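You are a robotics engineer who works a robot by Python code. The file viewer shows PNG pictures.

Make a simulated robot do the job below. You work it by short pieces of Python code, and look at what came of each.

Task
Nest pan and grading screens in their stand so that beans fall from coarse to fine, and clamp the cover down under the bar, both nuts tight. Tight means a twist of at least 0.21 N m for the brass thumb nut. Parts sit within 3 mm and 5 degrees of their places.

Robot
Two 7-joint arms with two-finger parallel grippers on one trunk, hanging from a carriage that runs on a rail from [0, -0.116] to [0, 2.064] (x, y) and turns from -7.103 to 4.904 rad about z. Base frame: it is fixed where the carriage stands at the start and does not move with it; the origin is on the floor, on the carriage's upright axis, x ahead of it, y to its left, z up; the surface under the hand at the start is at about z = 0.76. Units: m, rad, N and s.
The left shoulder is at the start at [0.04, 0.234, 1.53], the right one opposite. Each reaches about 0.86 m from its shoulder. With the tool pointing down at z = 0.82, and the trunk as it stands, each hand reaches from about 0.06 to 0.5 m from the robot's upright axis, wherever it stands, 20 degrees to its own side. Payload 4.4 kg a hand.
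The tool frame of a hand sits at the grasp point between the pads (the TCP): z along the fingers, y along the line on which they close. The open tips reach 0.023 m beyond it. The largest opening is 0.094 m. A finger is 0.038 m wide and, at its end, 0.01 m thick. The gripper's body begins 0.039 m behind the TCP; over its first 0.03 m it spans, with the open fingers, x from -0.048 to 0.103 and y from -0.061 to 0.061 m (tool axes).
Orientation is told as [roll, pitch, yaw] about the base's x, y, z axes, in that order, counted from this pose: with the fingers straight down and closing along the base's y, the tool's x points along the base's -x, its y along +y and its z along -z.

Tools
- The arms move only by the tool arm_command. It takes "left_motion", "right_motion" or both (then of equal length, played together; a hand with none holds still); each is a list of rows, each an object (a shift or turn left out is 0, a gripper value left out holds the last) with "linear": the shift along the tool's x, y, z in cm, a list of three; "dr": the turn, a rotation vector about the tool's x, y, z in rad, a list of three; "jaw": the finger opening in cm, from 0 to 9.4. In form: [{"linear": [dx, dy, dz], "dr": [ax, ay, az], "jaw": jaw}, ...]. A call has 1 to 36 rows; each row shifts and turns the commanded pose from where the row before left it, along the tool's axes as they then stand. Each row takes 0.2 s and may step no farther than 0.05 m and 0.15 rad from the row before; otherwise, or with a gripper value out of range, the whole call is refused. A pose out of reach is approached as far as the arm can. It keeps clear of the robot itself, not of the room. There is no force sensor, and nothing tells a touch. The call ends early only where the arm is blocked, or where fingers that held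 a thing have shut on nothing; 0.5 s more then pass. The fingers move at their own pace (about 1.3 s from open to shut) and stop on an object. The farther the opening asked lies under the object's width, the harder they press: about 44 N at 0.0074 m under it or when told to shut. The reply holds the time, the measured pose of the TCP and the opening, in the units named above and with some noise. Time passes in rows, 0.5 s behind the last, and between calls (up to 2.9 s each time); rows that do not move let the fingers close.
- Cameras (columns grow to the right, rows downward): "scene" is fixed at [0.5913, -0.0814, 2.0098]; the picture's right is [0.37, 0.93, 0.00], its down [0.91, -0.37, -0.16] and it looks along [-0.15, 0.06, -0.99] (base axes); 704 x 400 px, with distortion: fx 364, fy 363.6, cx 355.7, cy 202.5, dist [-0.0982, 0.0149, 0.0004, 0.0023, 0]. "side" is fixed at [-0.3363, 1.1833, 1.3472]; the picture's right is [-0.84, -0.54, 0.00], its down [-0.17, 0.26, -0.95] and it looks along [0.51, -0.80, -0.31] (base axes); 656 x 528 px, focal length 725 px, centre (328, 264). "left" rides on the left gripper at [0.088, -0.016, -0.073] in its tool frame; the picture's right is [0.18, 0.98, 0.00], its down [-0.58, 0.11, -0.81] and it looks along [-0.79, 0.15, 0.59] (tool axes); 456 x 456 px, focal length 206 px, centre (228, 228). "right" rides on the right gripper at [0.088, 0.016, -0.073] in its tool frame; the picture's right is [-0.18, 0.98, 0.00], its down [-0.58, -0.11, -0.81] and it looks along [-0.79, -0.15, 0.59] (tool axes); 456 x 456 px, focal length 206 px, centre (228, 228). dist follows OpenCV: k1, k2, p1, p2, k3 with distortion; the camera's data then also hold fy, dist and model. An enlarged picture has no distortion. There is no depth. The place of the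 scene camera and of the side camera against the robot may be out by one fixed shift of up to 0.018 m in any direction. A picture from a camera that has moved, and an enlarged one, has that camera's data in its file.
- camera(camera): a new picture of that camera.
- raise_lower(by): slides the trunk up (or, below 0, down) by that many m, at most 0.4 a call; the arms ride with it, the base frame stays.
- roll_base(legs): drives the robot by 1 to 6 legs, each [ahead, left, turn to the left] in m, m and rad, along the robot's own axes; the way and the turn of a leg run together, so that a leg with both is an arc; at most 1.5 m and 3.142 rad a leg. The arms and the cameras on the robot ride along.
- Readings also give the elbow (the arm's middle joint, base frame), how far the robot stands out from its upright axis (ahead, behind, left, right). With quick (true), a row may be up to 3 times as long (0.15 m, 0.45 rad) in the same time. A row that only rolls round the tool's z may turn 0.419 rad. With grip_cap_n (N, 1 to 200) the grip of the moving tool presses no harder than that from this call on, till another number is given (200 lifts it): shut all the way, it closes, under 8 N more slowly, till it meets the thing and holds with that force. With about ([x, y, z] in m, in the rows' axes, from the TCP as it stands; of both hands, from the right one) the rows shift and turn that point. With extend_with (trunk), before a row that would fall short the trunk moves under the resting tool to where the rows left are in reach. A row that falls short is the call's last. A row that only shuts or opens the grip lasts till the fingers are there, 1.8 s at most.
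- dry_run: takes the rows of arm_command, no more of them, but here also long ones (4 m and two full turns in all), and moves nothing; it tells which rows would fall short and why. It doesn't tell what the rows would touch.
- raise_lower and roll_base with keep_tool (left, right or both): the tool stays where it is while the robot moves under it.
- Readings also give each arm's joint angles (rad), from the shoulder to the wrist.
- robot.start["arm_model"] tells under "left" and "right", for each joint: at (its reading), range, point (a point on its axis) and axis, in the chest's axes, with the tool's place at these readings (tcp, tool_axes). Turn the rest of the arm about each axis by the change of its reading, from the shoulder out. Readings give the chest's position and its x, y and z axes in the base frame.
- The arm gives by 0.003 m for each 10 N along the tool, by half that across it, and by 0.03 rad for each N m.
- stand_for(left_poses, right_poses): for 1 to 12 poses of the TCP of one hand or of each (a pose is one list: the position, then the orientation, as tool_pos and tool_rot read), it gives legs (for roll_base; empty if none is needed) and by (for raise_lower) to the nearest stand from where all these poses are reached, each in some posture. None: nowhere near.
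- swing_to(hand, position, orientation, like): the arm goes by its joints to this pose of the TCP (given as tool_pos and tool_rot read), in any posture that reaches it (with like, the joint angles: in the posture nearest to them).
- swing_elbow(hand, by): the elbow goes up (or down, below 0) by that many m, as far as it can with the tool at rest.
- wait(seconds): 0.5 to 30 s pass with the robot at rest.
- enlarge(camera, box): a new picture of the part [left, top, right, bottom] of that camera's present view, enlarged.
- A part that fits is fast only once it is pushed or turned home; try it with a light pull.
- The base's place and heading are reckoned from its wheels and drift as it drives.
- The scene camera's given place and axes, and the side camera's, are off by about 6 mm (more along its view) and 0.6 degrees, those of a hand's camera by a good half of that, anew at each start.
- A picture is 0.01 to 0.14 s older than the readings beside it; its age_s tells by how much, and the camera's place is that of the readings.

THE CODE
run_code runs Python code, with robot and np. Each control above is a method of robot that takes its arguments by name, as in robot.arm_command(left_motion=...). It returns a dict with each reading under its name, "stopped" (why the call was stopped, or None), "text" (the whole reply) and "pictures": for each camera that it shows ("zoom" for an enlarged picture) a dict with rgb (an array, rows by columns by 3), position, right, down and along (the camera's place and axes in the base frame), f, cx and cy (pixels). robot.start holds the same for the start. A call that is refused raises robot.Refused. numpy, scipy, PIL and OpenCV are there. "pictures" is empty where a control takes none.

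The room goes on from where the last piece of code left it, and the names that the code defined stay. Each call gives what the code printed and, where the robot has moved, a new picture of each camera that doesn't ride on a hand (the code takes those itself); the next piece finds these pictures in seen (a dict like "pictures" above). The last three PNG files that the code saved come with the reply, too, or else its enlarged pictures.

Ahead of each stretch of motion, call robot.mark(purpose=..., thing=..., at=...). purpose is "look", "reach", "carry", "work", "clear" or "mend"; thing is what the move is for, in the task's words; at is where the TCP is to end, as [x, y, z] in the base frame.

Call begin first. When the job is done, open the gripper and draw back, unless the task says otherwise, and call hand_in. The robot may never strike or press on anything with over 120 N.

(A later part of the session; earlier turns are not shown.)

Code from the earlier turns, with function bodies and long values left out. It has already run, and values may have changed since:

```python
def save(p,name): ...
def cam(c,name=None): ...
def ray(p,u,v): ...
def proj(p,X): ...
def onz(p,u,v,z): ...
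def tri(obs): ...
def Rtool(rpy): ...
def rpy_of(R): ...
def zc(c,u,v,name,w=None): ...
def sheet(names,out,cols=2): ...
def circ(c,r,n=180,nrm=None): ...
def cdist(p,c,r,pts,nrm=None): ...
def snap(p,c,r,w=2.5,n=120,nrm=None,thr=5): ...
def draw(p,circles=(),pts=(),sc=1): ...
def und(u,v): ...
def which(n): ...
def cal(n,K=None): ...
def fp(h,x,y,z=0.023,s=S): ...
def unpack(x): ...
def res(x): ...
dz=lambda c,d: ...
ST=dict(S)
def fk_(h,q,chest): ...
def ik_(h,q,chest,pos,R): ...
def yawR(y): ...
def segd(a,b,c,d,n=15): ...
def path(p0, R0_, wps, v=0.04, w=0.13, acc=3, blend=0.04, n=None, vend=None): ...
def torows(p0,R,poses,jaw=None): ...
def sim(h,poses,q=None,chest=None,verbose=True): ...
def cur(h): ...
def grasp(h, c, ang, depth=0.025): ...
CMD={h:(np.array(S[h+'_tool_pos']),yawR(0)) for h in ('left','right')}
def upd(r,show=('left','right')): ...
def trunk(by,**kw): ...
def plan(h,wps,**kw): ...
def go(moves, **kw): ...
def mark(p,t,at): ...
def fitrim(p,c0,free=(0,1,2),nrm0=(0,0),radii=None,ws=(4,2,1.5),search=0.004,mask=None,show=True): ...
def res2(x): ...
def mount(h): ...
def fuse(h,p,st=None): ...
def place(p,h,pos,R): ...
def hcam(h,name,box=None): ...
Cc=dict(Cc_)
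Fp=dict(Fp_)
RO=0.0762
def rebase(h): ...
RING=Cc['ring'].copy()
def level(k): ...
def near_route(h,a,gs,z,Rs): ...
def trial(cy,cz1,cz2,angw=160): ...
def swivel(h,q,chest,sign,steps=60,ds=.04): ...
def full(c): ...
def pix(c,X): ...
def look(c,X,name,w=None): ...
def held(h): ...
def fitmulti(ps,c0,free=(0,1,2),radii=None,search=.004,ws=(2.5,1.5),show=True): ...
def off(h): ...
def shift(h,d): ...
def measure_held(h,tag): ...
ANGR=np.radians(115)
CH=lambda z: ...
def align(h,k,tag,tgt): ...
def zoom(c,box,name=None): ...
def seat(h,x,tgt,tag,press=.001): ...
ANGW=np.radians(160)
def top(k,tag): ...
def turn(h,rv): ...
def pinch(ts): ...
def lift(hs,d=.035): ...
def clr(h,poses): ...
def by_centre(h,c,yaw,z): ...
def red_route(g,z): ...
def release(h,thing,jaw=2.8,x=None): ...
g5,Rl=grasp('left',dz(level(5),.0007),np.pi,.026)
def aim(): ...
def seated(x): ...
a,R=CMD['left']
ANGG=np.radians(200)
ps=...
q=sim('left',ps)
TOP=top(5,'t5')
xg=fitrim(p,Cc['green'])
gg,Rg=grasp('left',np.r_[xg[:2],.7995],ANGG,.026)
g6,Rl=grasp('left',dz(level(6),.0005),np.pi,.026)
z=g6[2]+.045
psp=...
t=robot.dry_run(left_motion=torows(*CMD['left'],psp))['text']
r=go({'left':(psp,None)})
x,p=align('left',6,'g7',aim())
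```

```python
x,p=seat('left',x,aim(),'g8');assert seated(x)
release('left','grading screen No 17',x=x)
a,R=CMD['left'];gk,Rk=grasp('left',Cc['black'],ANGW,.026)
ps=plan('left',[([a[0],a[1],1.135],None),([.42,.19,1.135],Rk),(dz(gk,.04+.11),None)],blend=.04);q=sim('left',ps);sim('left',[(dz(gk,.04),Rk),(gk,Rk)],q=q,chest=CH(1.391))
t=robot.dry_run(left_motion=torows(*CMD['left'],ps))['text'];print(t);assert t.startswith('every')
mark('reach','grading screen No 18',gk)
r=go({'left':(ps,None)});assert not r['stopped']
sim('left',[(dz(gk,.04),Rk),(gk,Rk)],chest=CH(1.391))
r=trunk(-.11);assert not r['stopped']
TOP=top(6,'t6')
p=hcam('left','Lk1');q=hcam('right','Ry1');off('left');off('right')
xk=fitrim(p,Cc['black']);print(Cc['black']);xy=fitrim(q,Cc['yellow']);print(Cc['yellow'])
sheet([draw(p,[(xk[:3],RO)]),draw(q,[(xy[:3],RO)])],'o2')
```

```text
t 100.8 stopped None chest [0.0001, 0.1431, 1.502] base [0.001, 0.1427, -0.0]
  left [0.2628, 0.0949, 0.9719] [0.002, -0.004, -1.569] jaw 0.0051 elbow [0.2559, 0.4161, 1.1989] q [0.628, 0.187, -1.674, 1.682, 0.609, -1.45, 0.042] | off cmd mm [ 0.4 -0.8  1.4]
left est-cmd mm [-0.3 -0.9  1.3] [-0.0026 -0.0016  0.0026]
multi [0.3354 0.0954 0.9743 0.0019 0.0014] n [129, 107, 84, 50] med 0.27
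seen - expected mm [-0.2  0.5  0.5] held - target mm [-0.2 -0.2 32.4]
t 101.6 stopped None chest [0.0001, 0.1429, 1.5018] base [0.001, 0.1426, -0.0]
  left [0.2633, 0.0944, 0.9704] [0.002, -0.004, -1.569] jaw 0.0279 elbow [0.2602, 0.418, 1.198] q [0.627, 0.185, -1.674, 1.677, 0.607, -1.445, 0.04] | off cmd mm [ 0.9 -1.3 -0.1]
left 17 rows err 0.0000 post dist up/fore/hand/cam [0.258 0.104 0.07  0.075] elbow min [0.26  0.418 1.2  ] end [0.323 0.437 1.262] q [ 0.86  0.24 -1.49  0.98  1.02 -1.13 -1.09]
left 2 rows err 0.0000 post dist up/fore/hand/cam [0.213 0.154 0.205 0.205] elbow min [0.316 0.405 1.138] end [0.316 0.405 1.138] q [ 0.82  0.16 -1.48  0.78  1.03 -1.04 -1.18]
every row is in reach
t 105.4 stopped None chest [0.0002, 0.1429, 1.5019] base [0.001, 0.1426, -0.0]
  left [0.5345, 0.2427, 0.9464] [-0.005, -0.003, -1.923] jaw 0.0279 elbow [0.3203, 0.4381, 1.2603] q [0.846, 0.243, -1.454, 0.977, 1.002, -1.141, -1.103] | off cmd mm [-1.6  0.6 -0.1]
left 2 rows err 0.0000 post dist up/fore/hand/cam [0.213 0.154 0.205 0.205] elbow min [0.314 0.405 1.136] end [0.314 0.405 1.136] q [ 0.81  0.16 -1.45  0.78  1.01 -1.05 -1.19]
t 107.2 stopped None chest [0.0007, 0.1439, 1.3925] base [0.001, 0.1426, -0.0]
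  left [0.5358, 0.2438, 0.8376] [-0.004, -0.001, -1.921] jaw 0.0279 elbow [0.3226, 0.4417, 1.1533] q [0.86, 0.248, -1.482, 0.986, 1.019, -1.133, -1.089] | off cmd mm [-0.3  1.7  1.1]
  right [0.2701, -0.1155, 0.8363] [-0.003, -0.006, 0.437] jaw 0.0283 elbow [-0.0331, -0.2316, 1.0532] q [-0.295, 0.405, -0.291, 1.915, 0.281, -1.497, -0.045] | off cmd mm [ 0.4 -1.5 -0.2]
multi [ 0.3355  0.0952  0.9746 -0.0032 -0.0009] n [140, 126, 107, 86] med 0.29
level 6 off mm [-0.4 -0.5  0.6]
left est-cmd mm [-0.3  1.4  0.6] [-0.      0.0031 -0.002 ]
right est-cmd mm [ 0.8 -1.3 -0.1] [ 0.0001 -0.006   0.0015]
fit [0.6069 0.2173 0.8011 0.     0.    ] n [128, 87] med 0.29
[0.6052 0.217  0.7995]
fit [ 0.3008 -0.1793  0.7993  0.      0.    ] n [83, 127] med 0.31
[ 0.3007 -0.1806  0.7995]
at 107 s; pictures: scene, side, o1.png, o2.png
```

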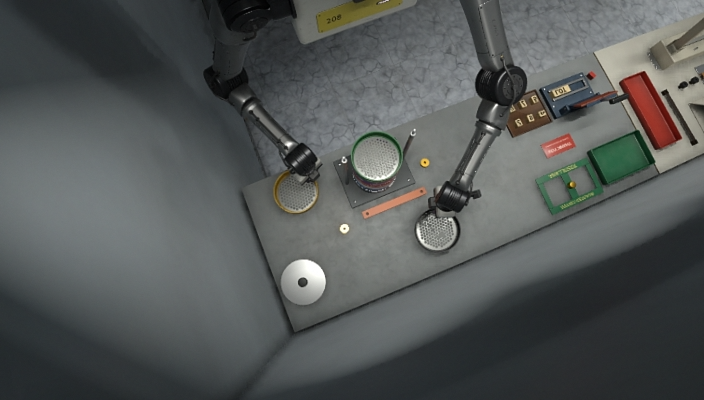

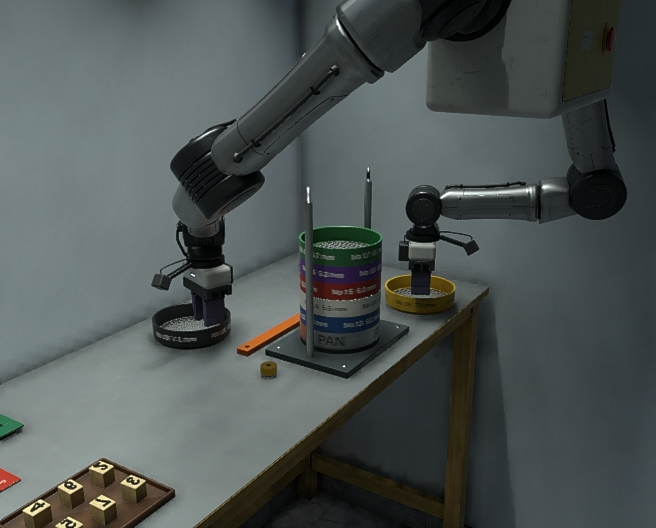

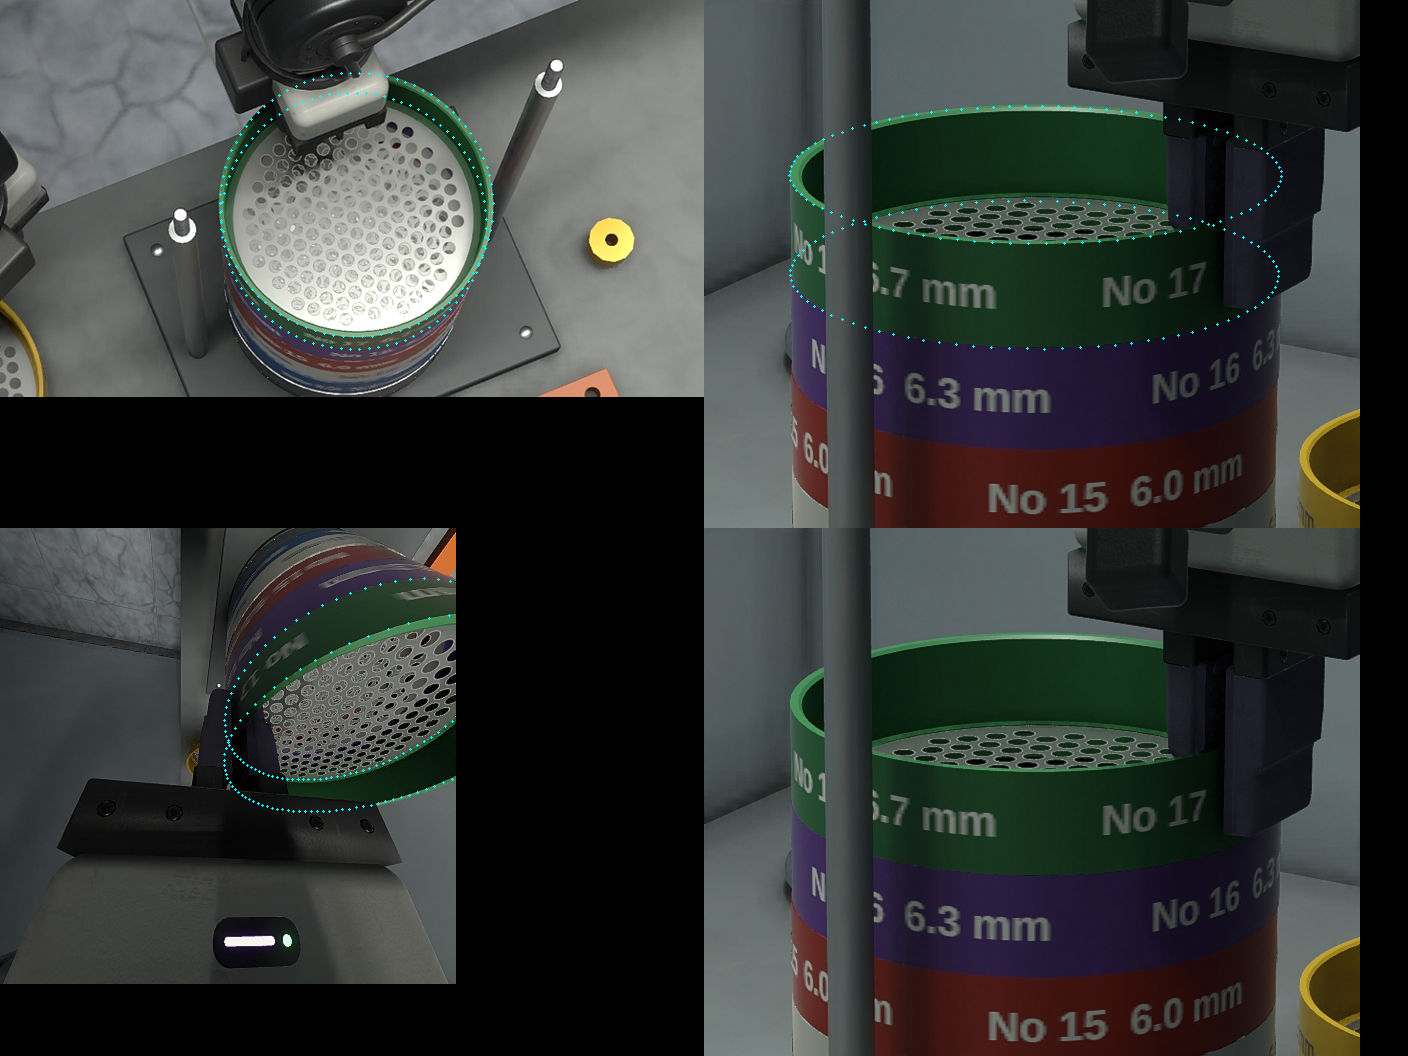

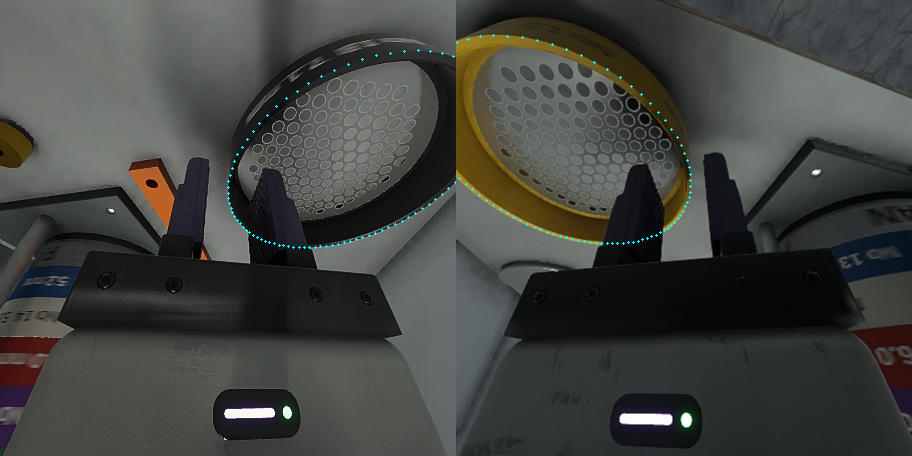

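```python
shift('right',[.0004,-.0007,0]);turn('right',[0,-.002,.001]);shift('left',[0,.0002,.0003])
gk,Rk=grasp('left',[.6063,.2168,.7997],ANGW,.026);gy,Ry=grasp('right',[.3006,-.1795,.7994],ANGR,.026)
mark('reach','grading screens No 18 and No 19',gk)
pinch({'left':(gk,Rk),'right':(gy,Ry)})
g7,Rl=grasp('left',dz(level(7),.0006),np.pi,.026);g8,Rs=grasp('right',dz(level(8),.0006),np.pi,.026)
mark('carry','grading screen No 18',g7)
lift(['left','right'])
r=trunk(.21);assert not r['stopped']
ps=plan('left',[([.45,.18,1.135],Rl),([g7[0],g7[1],1.143],None),(dz(g7,.022),None)],blend=.04,vend=4);sim('left',ps);assert clr('left',ps)>.015
t=robot.dry_run(left_motion=torows(*CMD['left'],ps))['text'];print(t);assert t.startswith('every')
r=go({'left':(ps,None)});assert not r['stopped']
x,p=align('left',7,'k7',aim())
```

```text
t 109.3 stopped None chest [0.0006, 0.1439, 1.3924] base [0.001, 0.1426, -0.0]
  left [0.5355, 0.2426, 0.7966] [-0.001, -0.002, -1.922] jaw 0.0054 elbow [0.3159, 0.4045, 1.14] q [0.819, 0.157, -1.473, 0.775, 1.028, -1.04, -1.194] | off cmd mm [-1.7  0.7 -0.1]
  right [0.27, -0.1133, 0.7953] [0.0, -0.002, 0.433] jaw 0.0051 elbow [-0.0257, -0.2214, 1.0466] q [-0.276, 0.379, -0.314, 1.775, 0.262, -1.391, -0.063] | off cmd mm [ 0.5 -0.4 -1.1]
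t 110.9 stopped None chest [0.0004, 0.1439, 1.3924] base [0.001, 0.1426, -0.0]
  left [0.5336, 0.2429, 0.8315] [-0.004, -0.001, -1.922] jaw 0.0053 elbow [0.321, 0.4342, 1.1499] q [0.848, 0.234, -1.468, 0.96, 1.007, -1.127, -1.103] | off cmd mm [-3.6  1.  -0.2]
  right [0.2693, -0.1128, 0.8307] [-0.002, 0.0, 0.433] jaw 0.005 elbow [-0.032, -0.2301, 1.0518] q [-0.29, 0.401, -0.3, 1.894, 0.276, -1.489, -0.04] | off cmd mm [-0.2  0.1 -0.7]
t 114.0 stopped None chest [-0.0005, 0.1416, 1.6009] base [0.001, 0.1427, -0.0]
  left [0.5342, 0.2426, 1.0406] [-0.002, -0.001, -1.922] jaw 0.0053 elbow [0.3218, 0.4321, 1.359] q [0.852, 0.234, -1.48, 0.96, 1.016, -1.121, -1.1] | off cmd mm [-3.   0.7 -1.1]
  right [0.2682, -0.1124, 1.0406] [-0.002, -0.002, 0.433] jaw 0.005 elbow [-0.0325, -0.2284, 1.2612] q [-0.291, 0.396, -0.297, 1.894, 0.272, -1.489, -0.044] | off cmd mm [-1.3  0.5 -0.8]
left 15 rows err 0.0000 post dist up/fore/hand/cam [0.303 0.149 0.084 0.075] elbow min [0.238 0.407 1.284] end [0.238 0.407 1.284] q [ 0.57  0.17 -1.67  1.54  0.56 -1.35 -0.02]
screen-post clearance 0.0159
every row is in reach
t 117.4 stopped None chest [-0.0005, 0.1416, 1.601] base [0.001, 0.1426, -0.0]
  left [0.2616, 0.0968, 1.0258] [-0.004, -0.003, -1.576] jaw 0.0053 elbow [0.2376, 0.4075, 1.2805] q [0.56, 0.168, -1.663, 1.539, 0.56, -1.351, -0.033] | off cmd mm [-0.9  1.1  0.3]
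left est-cmd mm [-1.7  0.6 -0.7] [-0.0028  0.004  -0.0051]
multi [ 0.3338  0.0957  1.0269 -0.0026  0.0066] n [122, 75, 78, 73] med 0.29
seen - expected mm [-0.5 -0.2  0.3] held - target mm [-2.   0.3 52.3]
at 117 s; pictures: scene, side, o1.png
```

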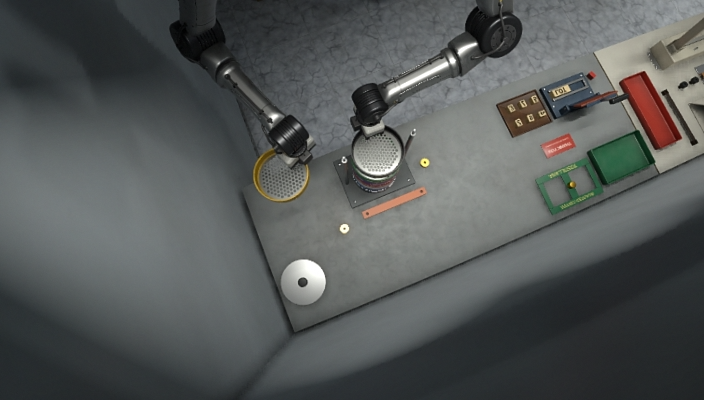

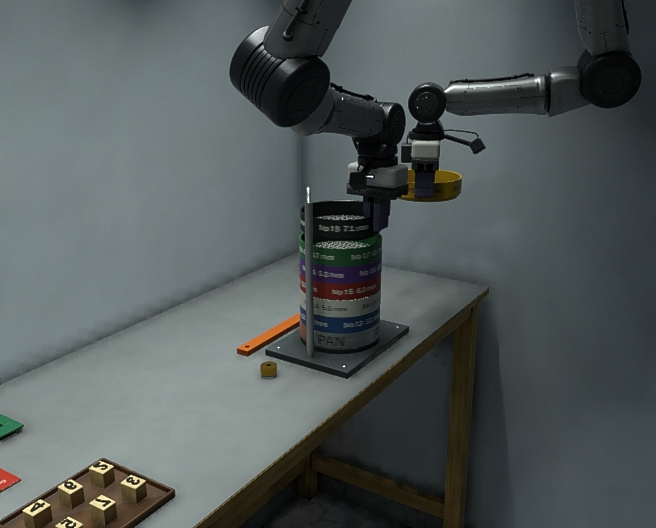

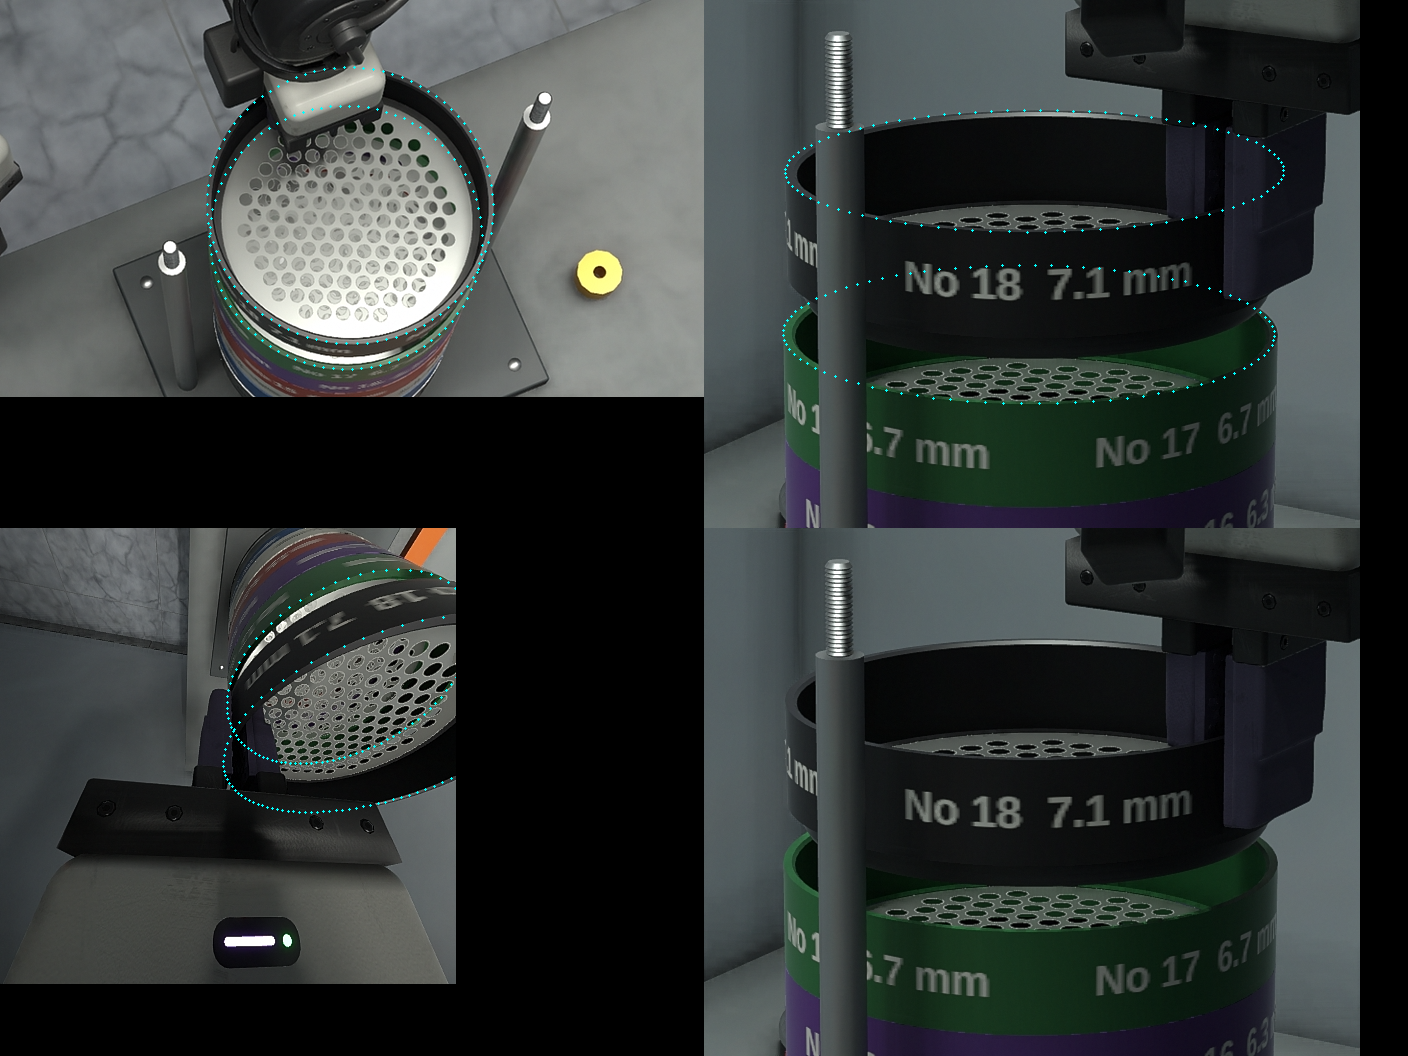

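```python
shift('left',[-.0013,.0005,-.0002]);turn('left',[-.001,.0015,-.002])
x,p=seat('left',x,aim(),'k8');assert seated(x)
bd=Fp['barL']-Fp['barR'];bd[2]=0;bd/=np.linalg.norm(bd);bc=(Fp['barL']+Fp['barR'])/2;print(bd,bc)
a,R=CMD['left'];byaw=np.arctan2(bd[1],bd[0])-np.pi
for o in (.055,.065,.075):
    gb=bc+bd*o;gb[2]=.7595+.0015+.023
    q=sim('left',plan('left',[([a[0],a[1],1.135],None),([gb[0],gb[1],1.135],yawR(byaw))]));q=sim('left',[(dz(gb,.045),yawR(byaw)),(gb,yawR(byaw))],q=q,chest=CH(1.295))
    _,_,pts,axs=fk_('left',q,CH(1.295));w=pts[5];print(o,'wrist',w,'axis',axs[5],'to stack',np.linalg.norm((w-RING)[:2])-RO)
    hx=axs[5][:2]/np.linalg.norm(axs[5][:2]);d=(RING-w)[:2];print('  drum gap',np.hypot(max(0,abs(d@hx)-.045),max(0,abs(d@[-hx[1],hx[0]])-.04))-RO)
gc=np.array([.594,-.268,.795])
ps=plan('right',[([.262,-.10,1.135],yawR(np.radians(45))),([g8[0],g8[1],1.145],Rs),(dz(g8,.022),None)],blend=.035,vend=4);q=sim('right',ps);clr('right',ps)
for yw in (0,45,90):
  q2=sim('right',path(g8,Rs,[([g8[0],g8[1],1.135],None),([gc[0],gc[1],1.145],yawR(np.radians(yw)))]),q=q);sim('right',[(dz(gc,.045),yawR(np.radians(yw))),(gc,yawR(np.radians(yw)))],q=q2,chest=CH(1.295))
_,_,pts,axs=fk_('left',ST['left_joint angles'],np.array(ST['chest position']));w=pts[5];n=np.cross(axs[5],[0,0,1])
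sheet([draw(look('scene',w,'Aw'),pts=[w+axs[5]*i*.045+n*j*.04 for i in(-1,1) for j in(-1,1)],sc=2)],'o2',1)
```

```text
t 118.7 stopped None chest [-0.0005, 0.1415, 1.6011] base [0.001, 0.1426, -0.0]
  left [0.2626, 0.0964, 1.0033] [0.002, 0.002, -1.567] jaw 0.0053 elbow [0.2307, 0.4002, 1.2803] q [0.539, 0.148, -1.667, 1.461, 0.543, -1.3, -0.047] | off cmd mm [ 0.1  0.4 -0.7]
left est-cmd mm [-0.8 -0.4 -0.3] [ 0.0013 -0.0029  0.0056]
multi [0.3351 0.0961 1.0067 0.0043 0.0032] n [126, 105, 76, 44] med 0.27
seen - expected mm [-0.1  0.3  0.8] held - target mm [-0.6  0.7 32.1]
[-0.0063  1.      0.    ] [0.4624 0.1203 0.7717]
left 12 rows err 0.0000 post dist up/fore/hand/cam [0.3   0.141 0.085 0.074] elbow min [0.233 0.404 1.28 ] end [0.318 0.461 1.364] q [ 0.85  0.31 -1.43  1.49  0.9  -1.42 -0.38]
left 2 rows err 0.0000 post dist up/fore/hand/cam [0.248 0.099 0.128 0.126] elbow min [0.309 0.448 1.043] end [0.309 0.448 1.043] q [ 0.81  0.27 -1.46  1.36  0.86 -1.33 -0.43]
0.055 wrist [0.4621 0.1753 0.946 ] axis [-0.9067 -0.4217  0.    ] to stack 0.0729631104478871
  drum gap 0.02674280087962036
left 12 rows err 0.0000 post dist up/fore/hand/cam [0.3   0.141 0.081 0.074] elbow min [0.233 0.405 1.28 ] end [0.316 0.47  1.365] q [ 0.85  0.34 -1.43  1.51  0.9  -1.42 -0.39]
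left 2 rows err 0.0000 post dist up/fore/hand/cam [0.255 0.103 0.127 0.126] elbow min [0.308 0.457 1.044] end [0.308 0.457 1.044] q [ 0.81  0.3  -1.45  1.38  0.87 -1.33 -0.43]
0.065 wrist [0.462  0.1853 0.946 ] axis [-0.9044 -0.4266  0.    ] to stack 0.07848273155063563
  drum gap 0.031054744963032288
left 12 rows err 0.0000 post dist up/fore/hand/cam [0.3   0.141 0.078 0.074] elbow min [0.233 0.405 1.28 ] end [0.314 0.479 1.366] q [ 0.85  0.36 -1.43  1.52  0.91 -1.42 -0.4 ]
left 2 rows err 0.0000 post dist up/fore/hand/cam [0.263 0.108 0.126 0.126] elbow min [0.306 0.465 1.045] end [0.306 0.465 1.045] q [ 0.81  0.32 -1.45  1.4   0.87 -1.32 -0.44]
0.075 wrist [0.462  0.1953 0.946 ] axis [-0.9018 -0.4321  0.    ] to stack 0.08443571167664378
  drum gap 0.03548183489694007
right 14 rows err 0.0001 post dist up/fore/hand/cam [0.341 0.177 0.091 0.086] elbow min [-0.031 -0.263  1.235] end [ 0.074 -0.171  1.235] q [ 0.04  0.28 -0.95  1.82  0.2  -1.62 -0.6 ]
screen-post clearance 0.0107
right 18 rows err 0.0000 post dist up/fore/hand/cam [0.321 0.171 0.052 0.081] elbow min [ 0.073 -0.22   1.235] end [ 0.272 -0.22   1.335] q [ 0.63  0.36 -0.12  0.95  0.36 -1.58 -0.11]
right 2 rows err 0.0001 post dist up/fore/hand/cam [0.208 0.211 0.368 0.311] elbow min [ 0.272 -0.22   1.028] end [ 0.281 -0.21   1.032] q [ 0.65  0.33 -0.13  0.77  0.35 -1.43 -0.15]
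right 18 rows err 0.0000 post dist up/fore/hand/cam [0.34  0.171 0.052 0.081] elbow min [ 0.073 -0.255  1.235] end [ 0.27  -0.248  1.349] q [ 0.65  0.46 -0.35  0.95  0.57 -1.52 -0.79]
right 2 rows err 0.0001 post dist up/fore/hand/cam [0.224 0.231 0.368 0.368] elbow min [ 0.27  -0.248  1.042] end [ 0.28  -0.232  1.042] q [ 0.68  0.41 -0.36  0.77  0.55 -1.39 -0.85]
right 18 rows err 0.0000 post dist up/fore/hand/cam [0.339 0.171 0.052 0.081] elbow min [ 0.073 -0.283  1.235] end [ 0.272 -0.27   1.365] q [ 0.7   0.54 -0.56  0.95  0.74 -1.46 -1.5 ]
right 2 rows err 0.0001 post dist up/fore/hand/cam [0.235 0.246 0.368 0.368] elbow min [ 0.272 -0.27   1.055] end [ 0.282 -0.249  1.055] q [ 0.71  0.48 -0.57  0.77  0.73 -1.34 -1.57]
at 119 s; pictures: scene, side, o1.png, o2.png
```

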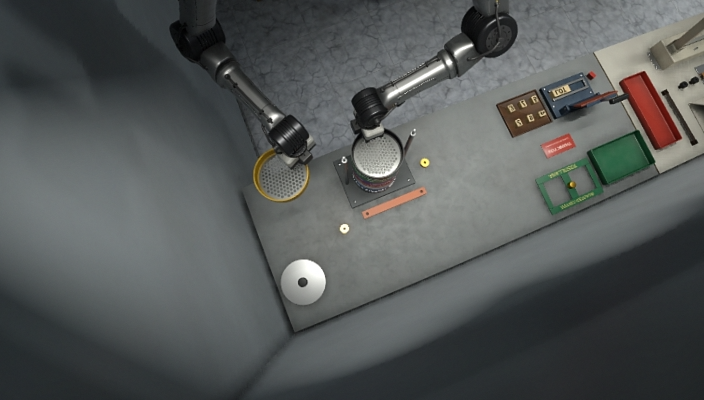

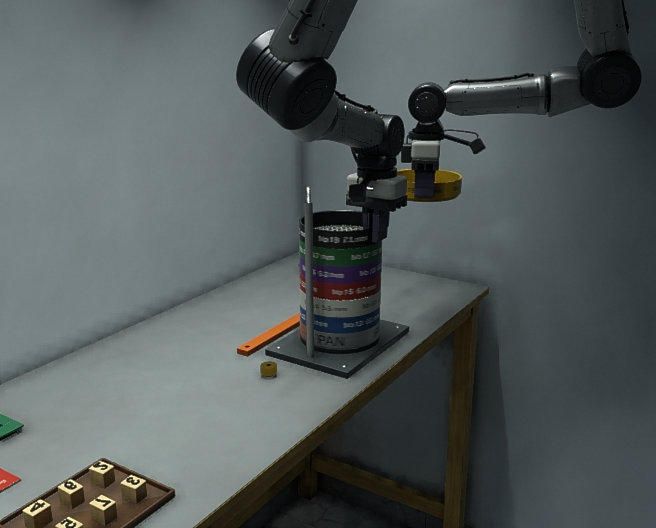

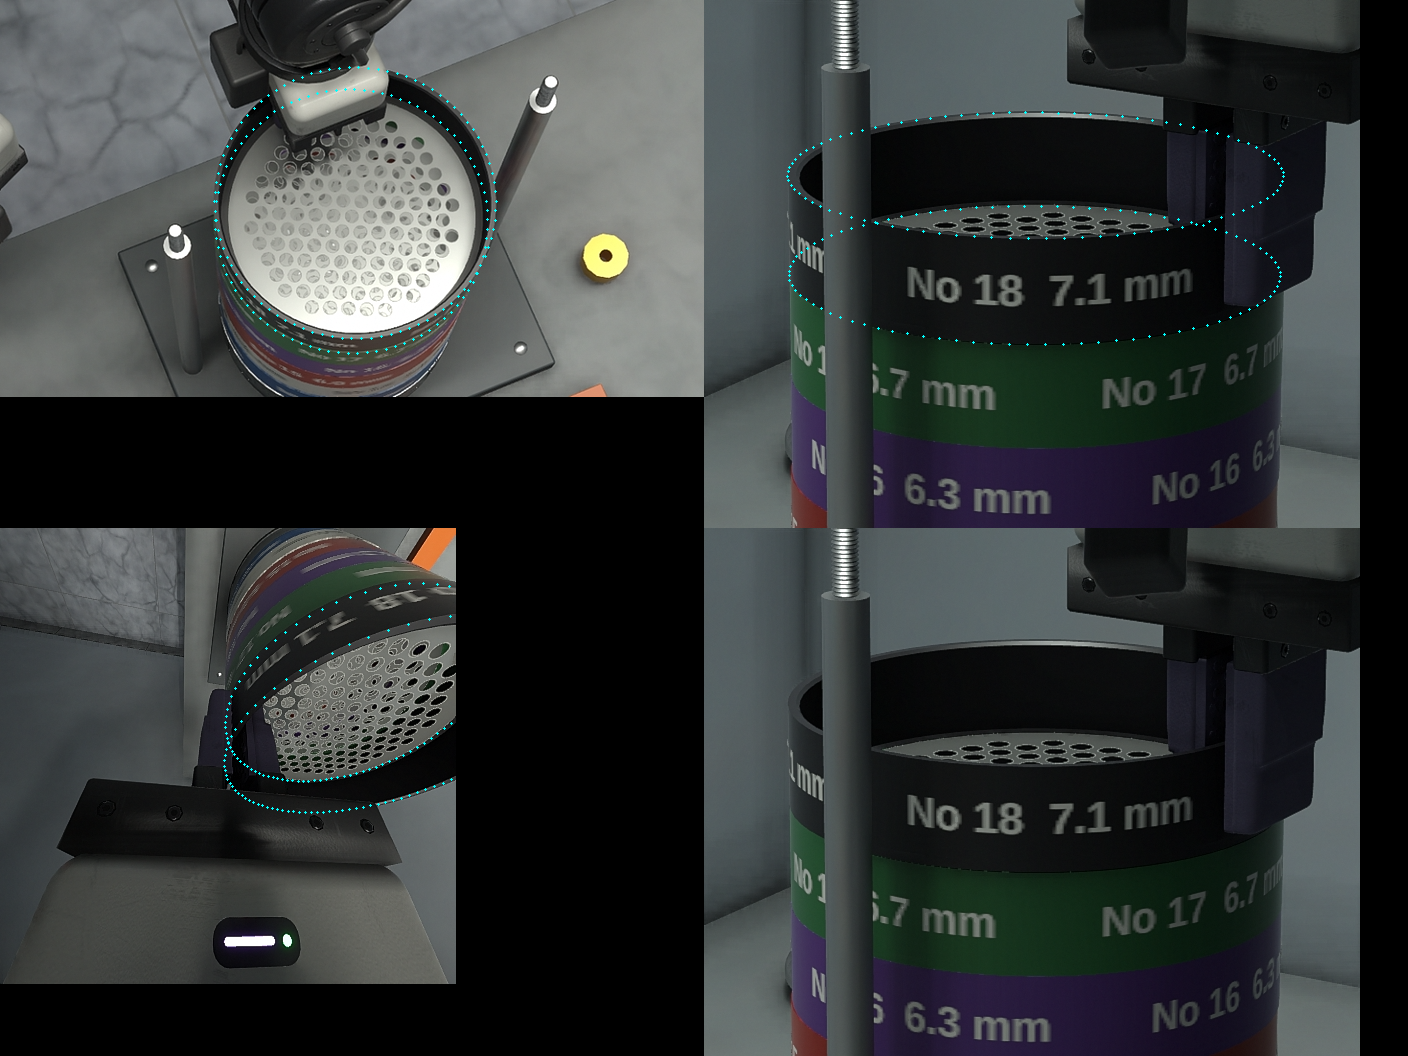

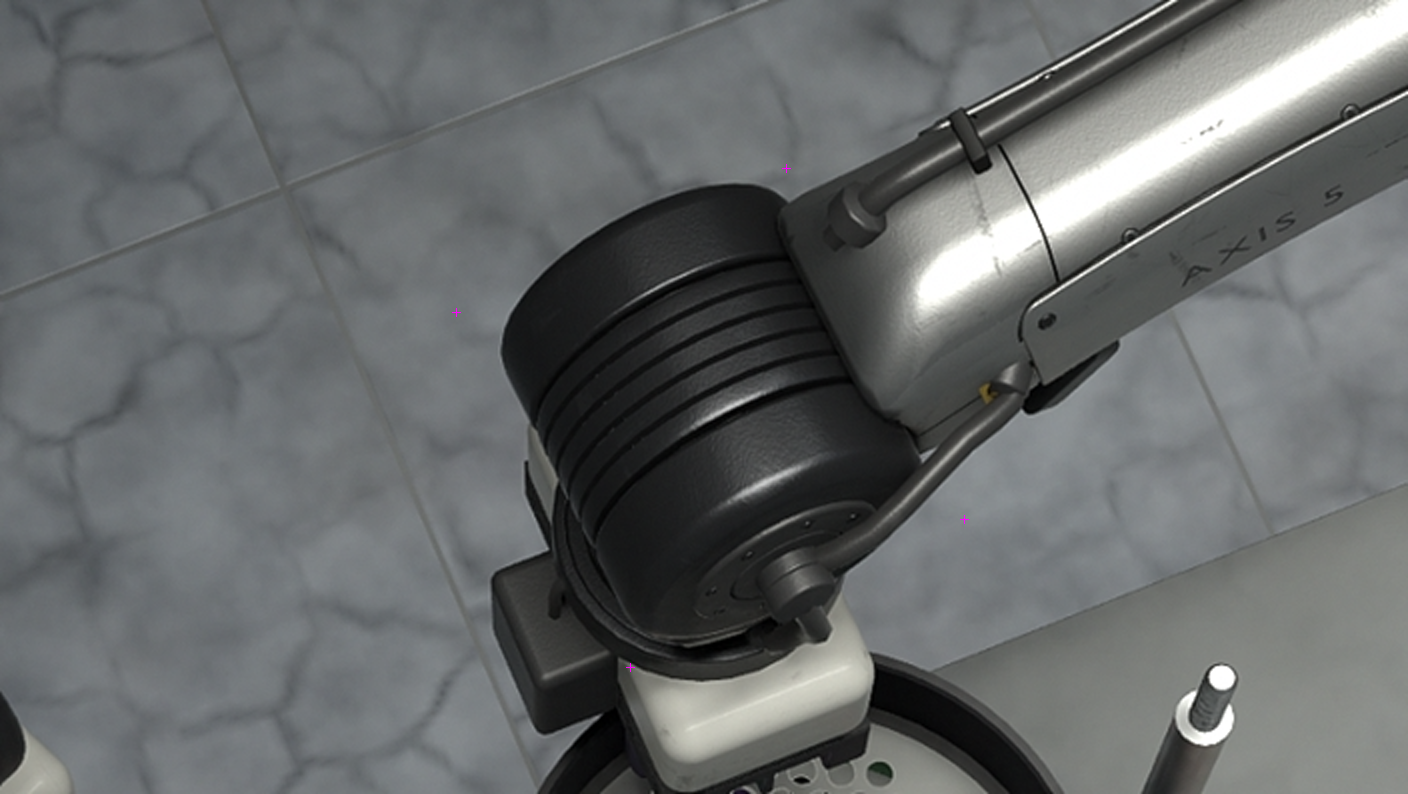

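```python
release('left','grading screen No 18',x=x)
OB=.057;gb=bc+bd*OB;gb[2]=.7595+.0015+.023;Rb=yawR(byaw);a,R=CMD['left']
ps=plan('left',[([a[0],a[1],1.135],None),([gb[0],gb[1],1.135],Rb)])
mark('reach','bar',gb)
r=go({'left':(ps,{4:4.6})});assert not r['stopped']
TOP=top(7,'t7')
shift('right',[-.0005,.0002,-.0006]);a,R=CMD['right']
ps=plan('right',[([a[0]-.008,a[1],1.147],yawR(np.radians(35))),([g8[0],g8[1],1.147],Rs),(dz(g8,.022),None)],blend=.03,vend=4);q=sim('right',ps);assert clr('right',ps)>.015
t=robot.dry_run(right_motion=torows(*CMD['right'],ps))['text'];print(t);assert t.startswith('every')
mark('carry','grading screen No 19',g8)
r=go({'right':(ps,None)});assert not r['stopped']
x,p=align('right',8,'y7',aim())
```

```text
t 119.7 stopped None chest [-0.0004, 0.1416, 1.601] base [0.001, 0.1426, -0.0]
  left [0.2609, 0.0963, 1.0024] [0.002, 0.002, -1.567] jaw 0.0283 elbow [0.2306, 0.4025, 1.2772] q [0.539, 0.147, -1.667, 1.457, 0.543, -1.297, -0.049] | off cmd mm [-1.6  0.3 -1.6]
t 122.6 stopped None chest [-0.0003, 0.1416, 1.601] base [0.001, 0.1426, -0.0]
  left [0.4592, 0.1772, 1.1352] [0.0, -0.001, -1.558] jaw 0.0462 elbow [0.3186, 0.4656, 1.3661] q [0.857, 0.318, -1.445, 1.499, 0.902, -1.415, -0.37] | off cmd mm [-2.9 -0.1  0.2]
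multi [ 0.3343  0.096   1.0066 -0.0029  0.0011] n [138, 106, 107, 97] med 0.33
level 7 off mm [-1.7  0.3  0.7]
right 16 rows err 0.0001 post dist up/fore/hand/cam [0.338 0.178 0.096 0.086] elbow min [-0.033 -0.259  1.236] end [ 0.076 -0.173  1.236] q [ 0.05  0.28 -0.96  1.82  0.2  -1.62 -0.59]
screen-post clearance 0.0123
Traceback (most recent call last):
  File "code46", line 9, in <module>
    ps=plan('right',[([a[0]-.008,a[1],1.147],yawR(np.radians(35))),([g8[0],g8[1],1.147],Rs),(dz(g8,.022),None)],blend=.03,vend=4);q=sim('right',ps);assert clr('right',ps)>.015
                                                                                                                                                           ^^^^^^^^^^^^^^^^^^^^
AssertionError
at 123 s; pictures: scene, side, 248_zoom.png, 249_zoom.png
```

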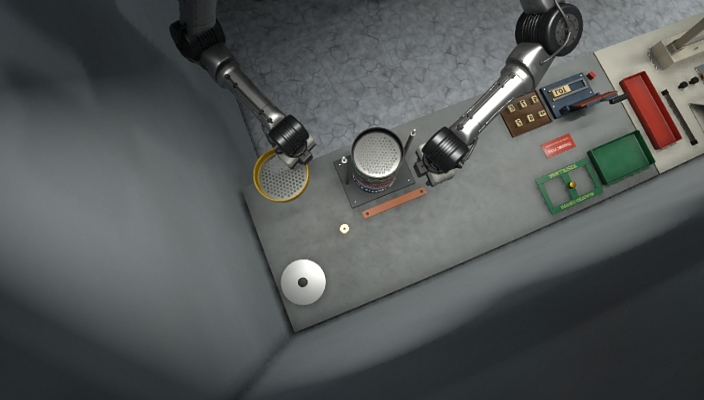

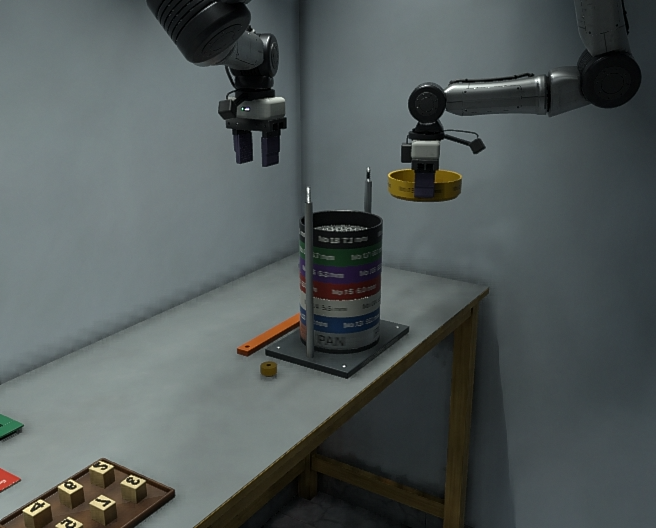

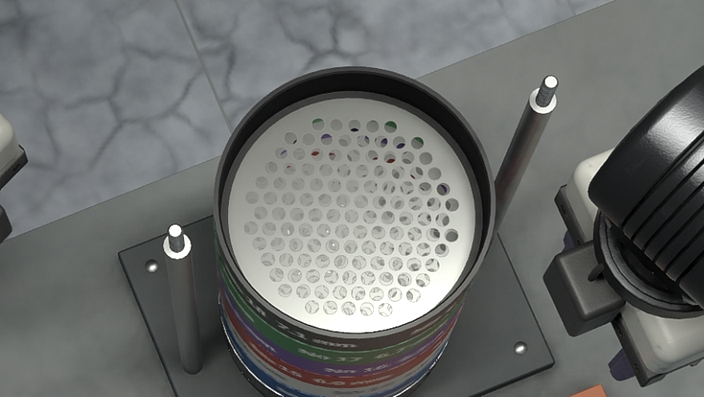

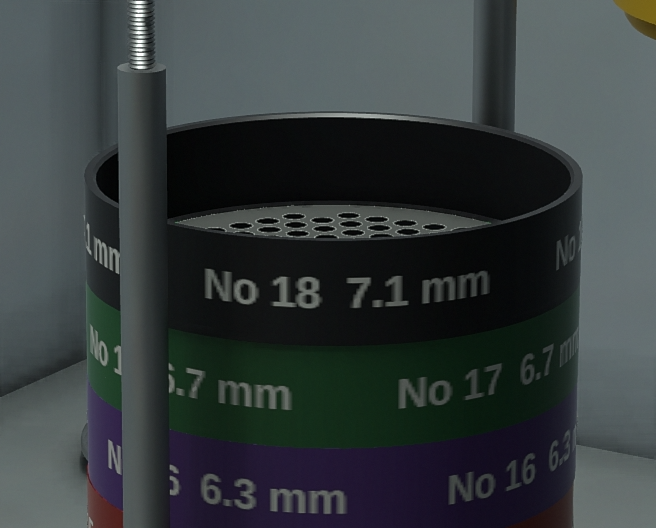

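```python
ps=plan('right',[([a[0]-.008,a[1],1.147],yawR(np.radians(35))),([g8[0],g8[1],1.154],Rs),(dz(g8,.022),None)],blend=.03,vend=5);q=sim('right',ps);assert clr('right',ps)>.015
t=robot.dry_run(right_motion=torows(*CMD['right'],ps))['text'];print(t);assert t.startswith('every')
mark('carry','grading screen No 19',g8)
r=go({'right':(ps,None)});assert not r['stopped']
x,p=align('right',8,'y7',aim())
```

```text
right 16 rows err 0.0001 post dist up/fore/hand/cam [0.338 0.178 0.098 0.086] elbow min [-0.033 -0.26   1.236] end [ 0.077 -0.173  1.236] q [ 0.05  0.28 -0.96  1.82  0.2  -1.61 -0.59]
screen-post clearance 0.0148
Traceback (most recent call last):
  File "code47", line 2, in <module>
    ps=plan('right',[([a[0]-.008,a[1],1.147],yawR(np.radians(35))),([g8[0],g8[1],1.154],Rs),(dz(g8,.022),None)],blend=.03,vend=5);q=sim('right',ps);assert clr('right',ps)>.015
                                                                                                                                                           ^^^^^^^^^^^^^^^^^^^^
AssertionError
at 123 s; pictures: none, as the robot has not moved
```

```python
ps=plan('right',[([a[0]-.008,a[1],1.147],yawR(np.radians(35))),([g8[0],g8[1]+.002,1.156],Rs),(dz(g8,.022),None)],blend=.03,v=.032,w=.11,vend=4);q=sim('right',ps);assert clr('right',ps)>.014
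t=robot.dry_run(right_motion=torows(*CMD['right'],ps))['text'];print(t);assert t.startswith('every')
mark('carry','grading screen No 19',g8)
r=go({'right':(ps,None)});assert not r['stopped']
x,p=align('right',8,'y7',aim())
```

```text
right 18 rows err 0.0000 post dist up/fore/hand/cam [0.337 0.177 0.098 0.086] elbow min [-0.033 -0.26   1.236] end [ 0.077 -0.173  1.236] q [ 0.05  0.28 -0.96  1.82  0.2  -1.61 -0.58]
screen-post clearance 0.017
every row is in reach
t 126.5 stopped None chest [-0.0004, 0.1415, 1.6008] base [0.001, 0.1426, -0.0]
  right [0.2641, 0.0953, 1.0565] [0.008, 0.003, 1.564] jaw 0.005 elbow [0.078, -0.1742, 1.2367] q [0.058, 0.288, -0.963, 1.815, 0.215, -1.614, -0.579] | off cmd mm [ 1.6 -0.4 -1. ]
right est-cmd mm [ 1.5 -1.1 -2. ] [-0.0027  0.0078 -0.0062]
multi [ 0.3365  0.0934  1.0606 -0.0033  0.0085] n [129, 124, 99, 56] med 0.27
seen - expected mm [-0.9 -0.8  3.7] held - target mm [ 1.4 -2.5 54. ]
at 127 s; pictures: scene, side, o1.png
```

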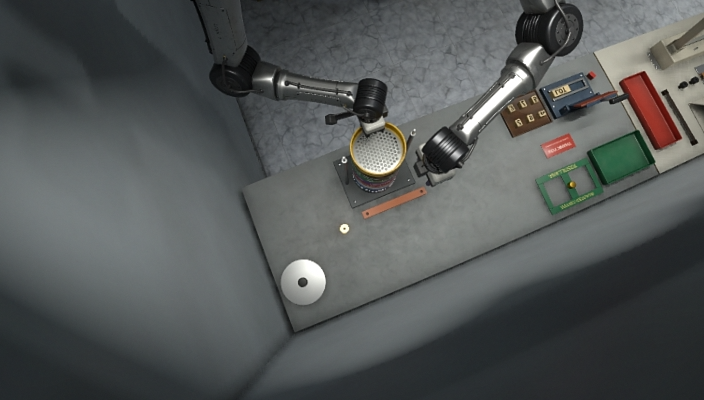

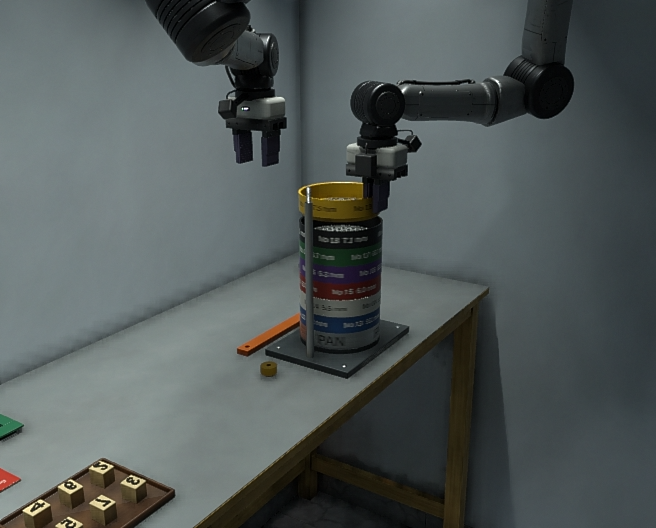

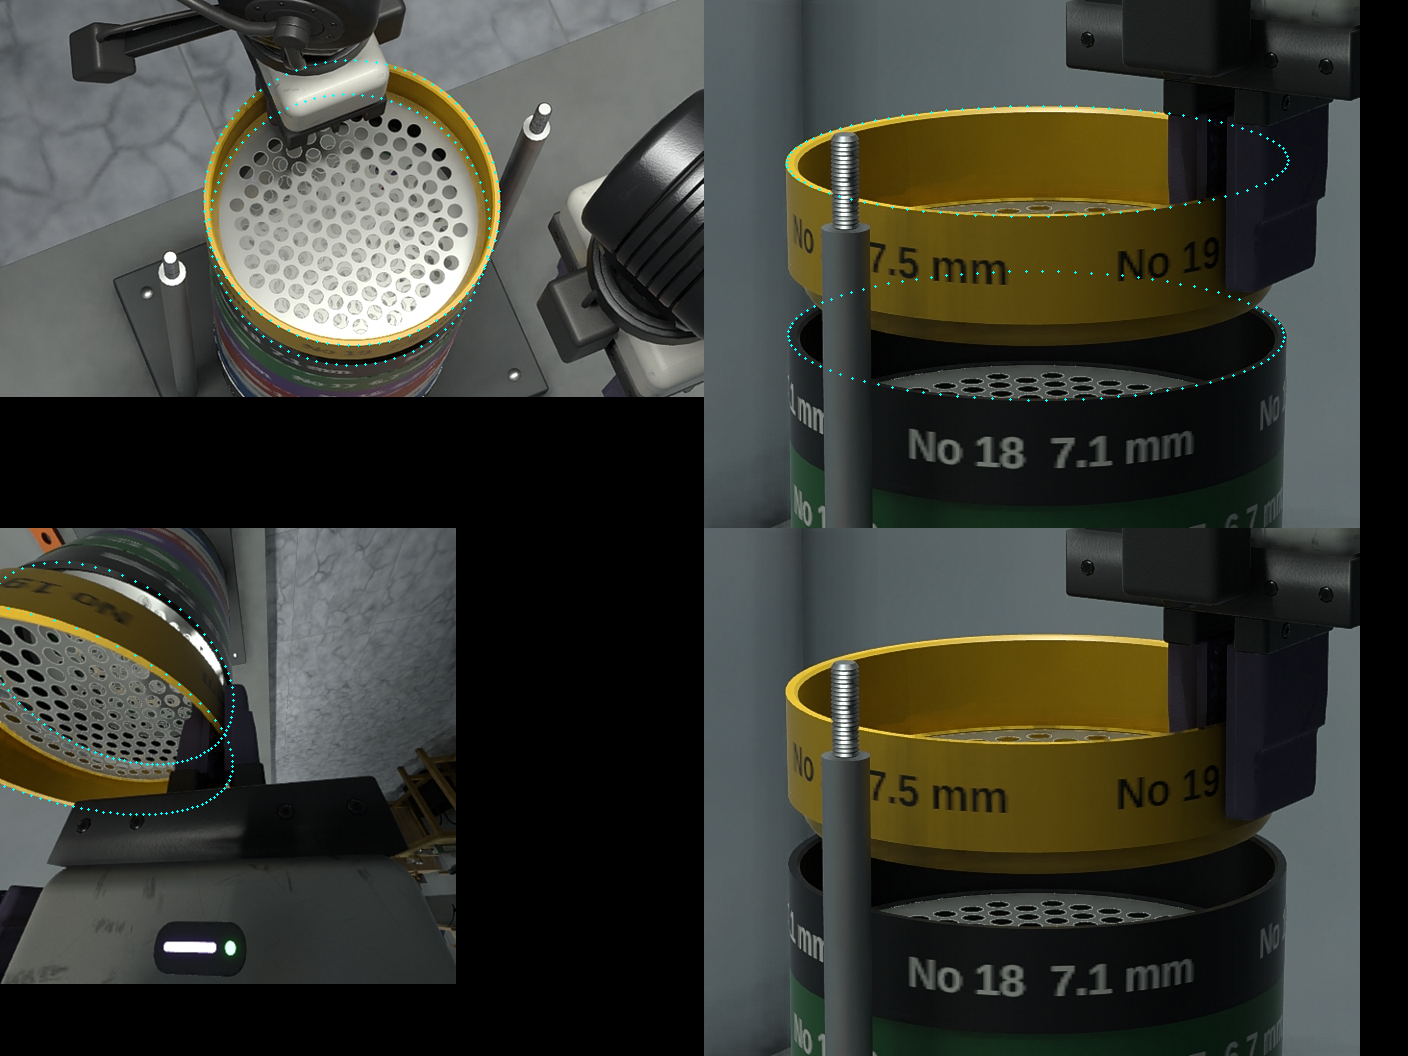

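```python
def seat(h,x,tgt,tag,press=.001,R=None):
    a,_=CMD[h];d=(dz(tgt,.032)-x[:3])*[.7,.7,1];b=a+d-[0,0,press]
    ps=plan(h,[([b[0],b[1],a[2]-.007],R),(b,None)],v=.008,acc=1,vend=2,blend=.004)
    r=go({h:(ps,None)});return align(h,0,tag,tgt)
turn('right',[-.001,.003,-.003]);shift('right',[.0006,-.0005,-.0008])
x,p=seat('right',x,np.array([.3358,.0959,TOP[2]]),'y8',R=Rs);print(seated(x))
pa=cal('Acov');pb=cal('S3')
xc=fitmulti([pa,pb],[.594,-.268,.771],radii=[(RO,0)],search=.005)
kn,e=tri([(pa,352.5,203),(pb,290.5,165)]);print('knob',kn,e)
xkb=fitmulti([pa,pb],kn,radii=[(.016,0)],search=0)
sheet([draw(i,[(xc[:3],RO),(kn,.016),(np.r_[kn[:2],xc[2]],.016)]) for i in (pa,pb)],'o2')
```

```text
t 127.8 stopped None chest [-0.0004, 0.1416, 1.6008] base [0.001, 0.1427, -0.0]
  right [0.2624, 0.0958, 1.0348] [-0.003, 0.002, 1.573] jaw 0.005 elbow [0.0784, -0.1678, 1.2332] q [0.056, 0.279, -0.976, 1.745, 0.201, -1.543, -0.59] | off cmd mm [-0.2 -1.2  1.1]
right est-cmd mm [ 0.3 -0.8  0.2] [-0.0009 -0.0018  0.0026]
multi [ 0.3365  0.0954  1.0395 -0.0043 -0.0002] n [131, 126, 101, 69] med 0.25
seen - expected mm [ 0.1 -1.   3.4] held - target mm [ 0.7 -0.5 32.9]
True
multi [ 0.5971 -0.271   0.7672  0.      0.    ] n [150, 45] med 0.34
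knob [ 0.5961 -0.2711  0.7893] [np.float64(0.0009363422869547599), np.float64(0.0009363422869548181)]
multi [ 0.5959 -0.2714  0.7892  0.      0.    ] n [73, 120] med 0.38
at 128 s; pictures: scene, side, o1.png, o2.png
```

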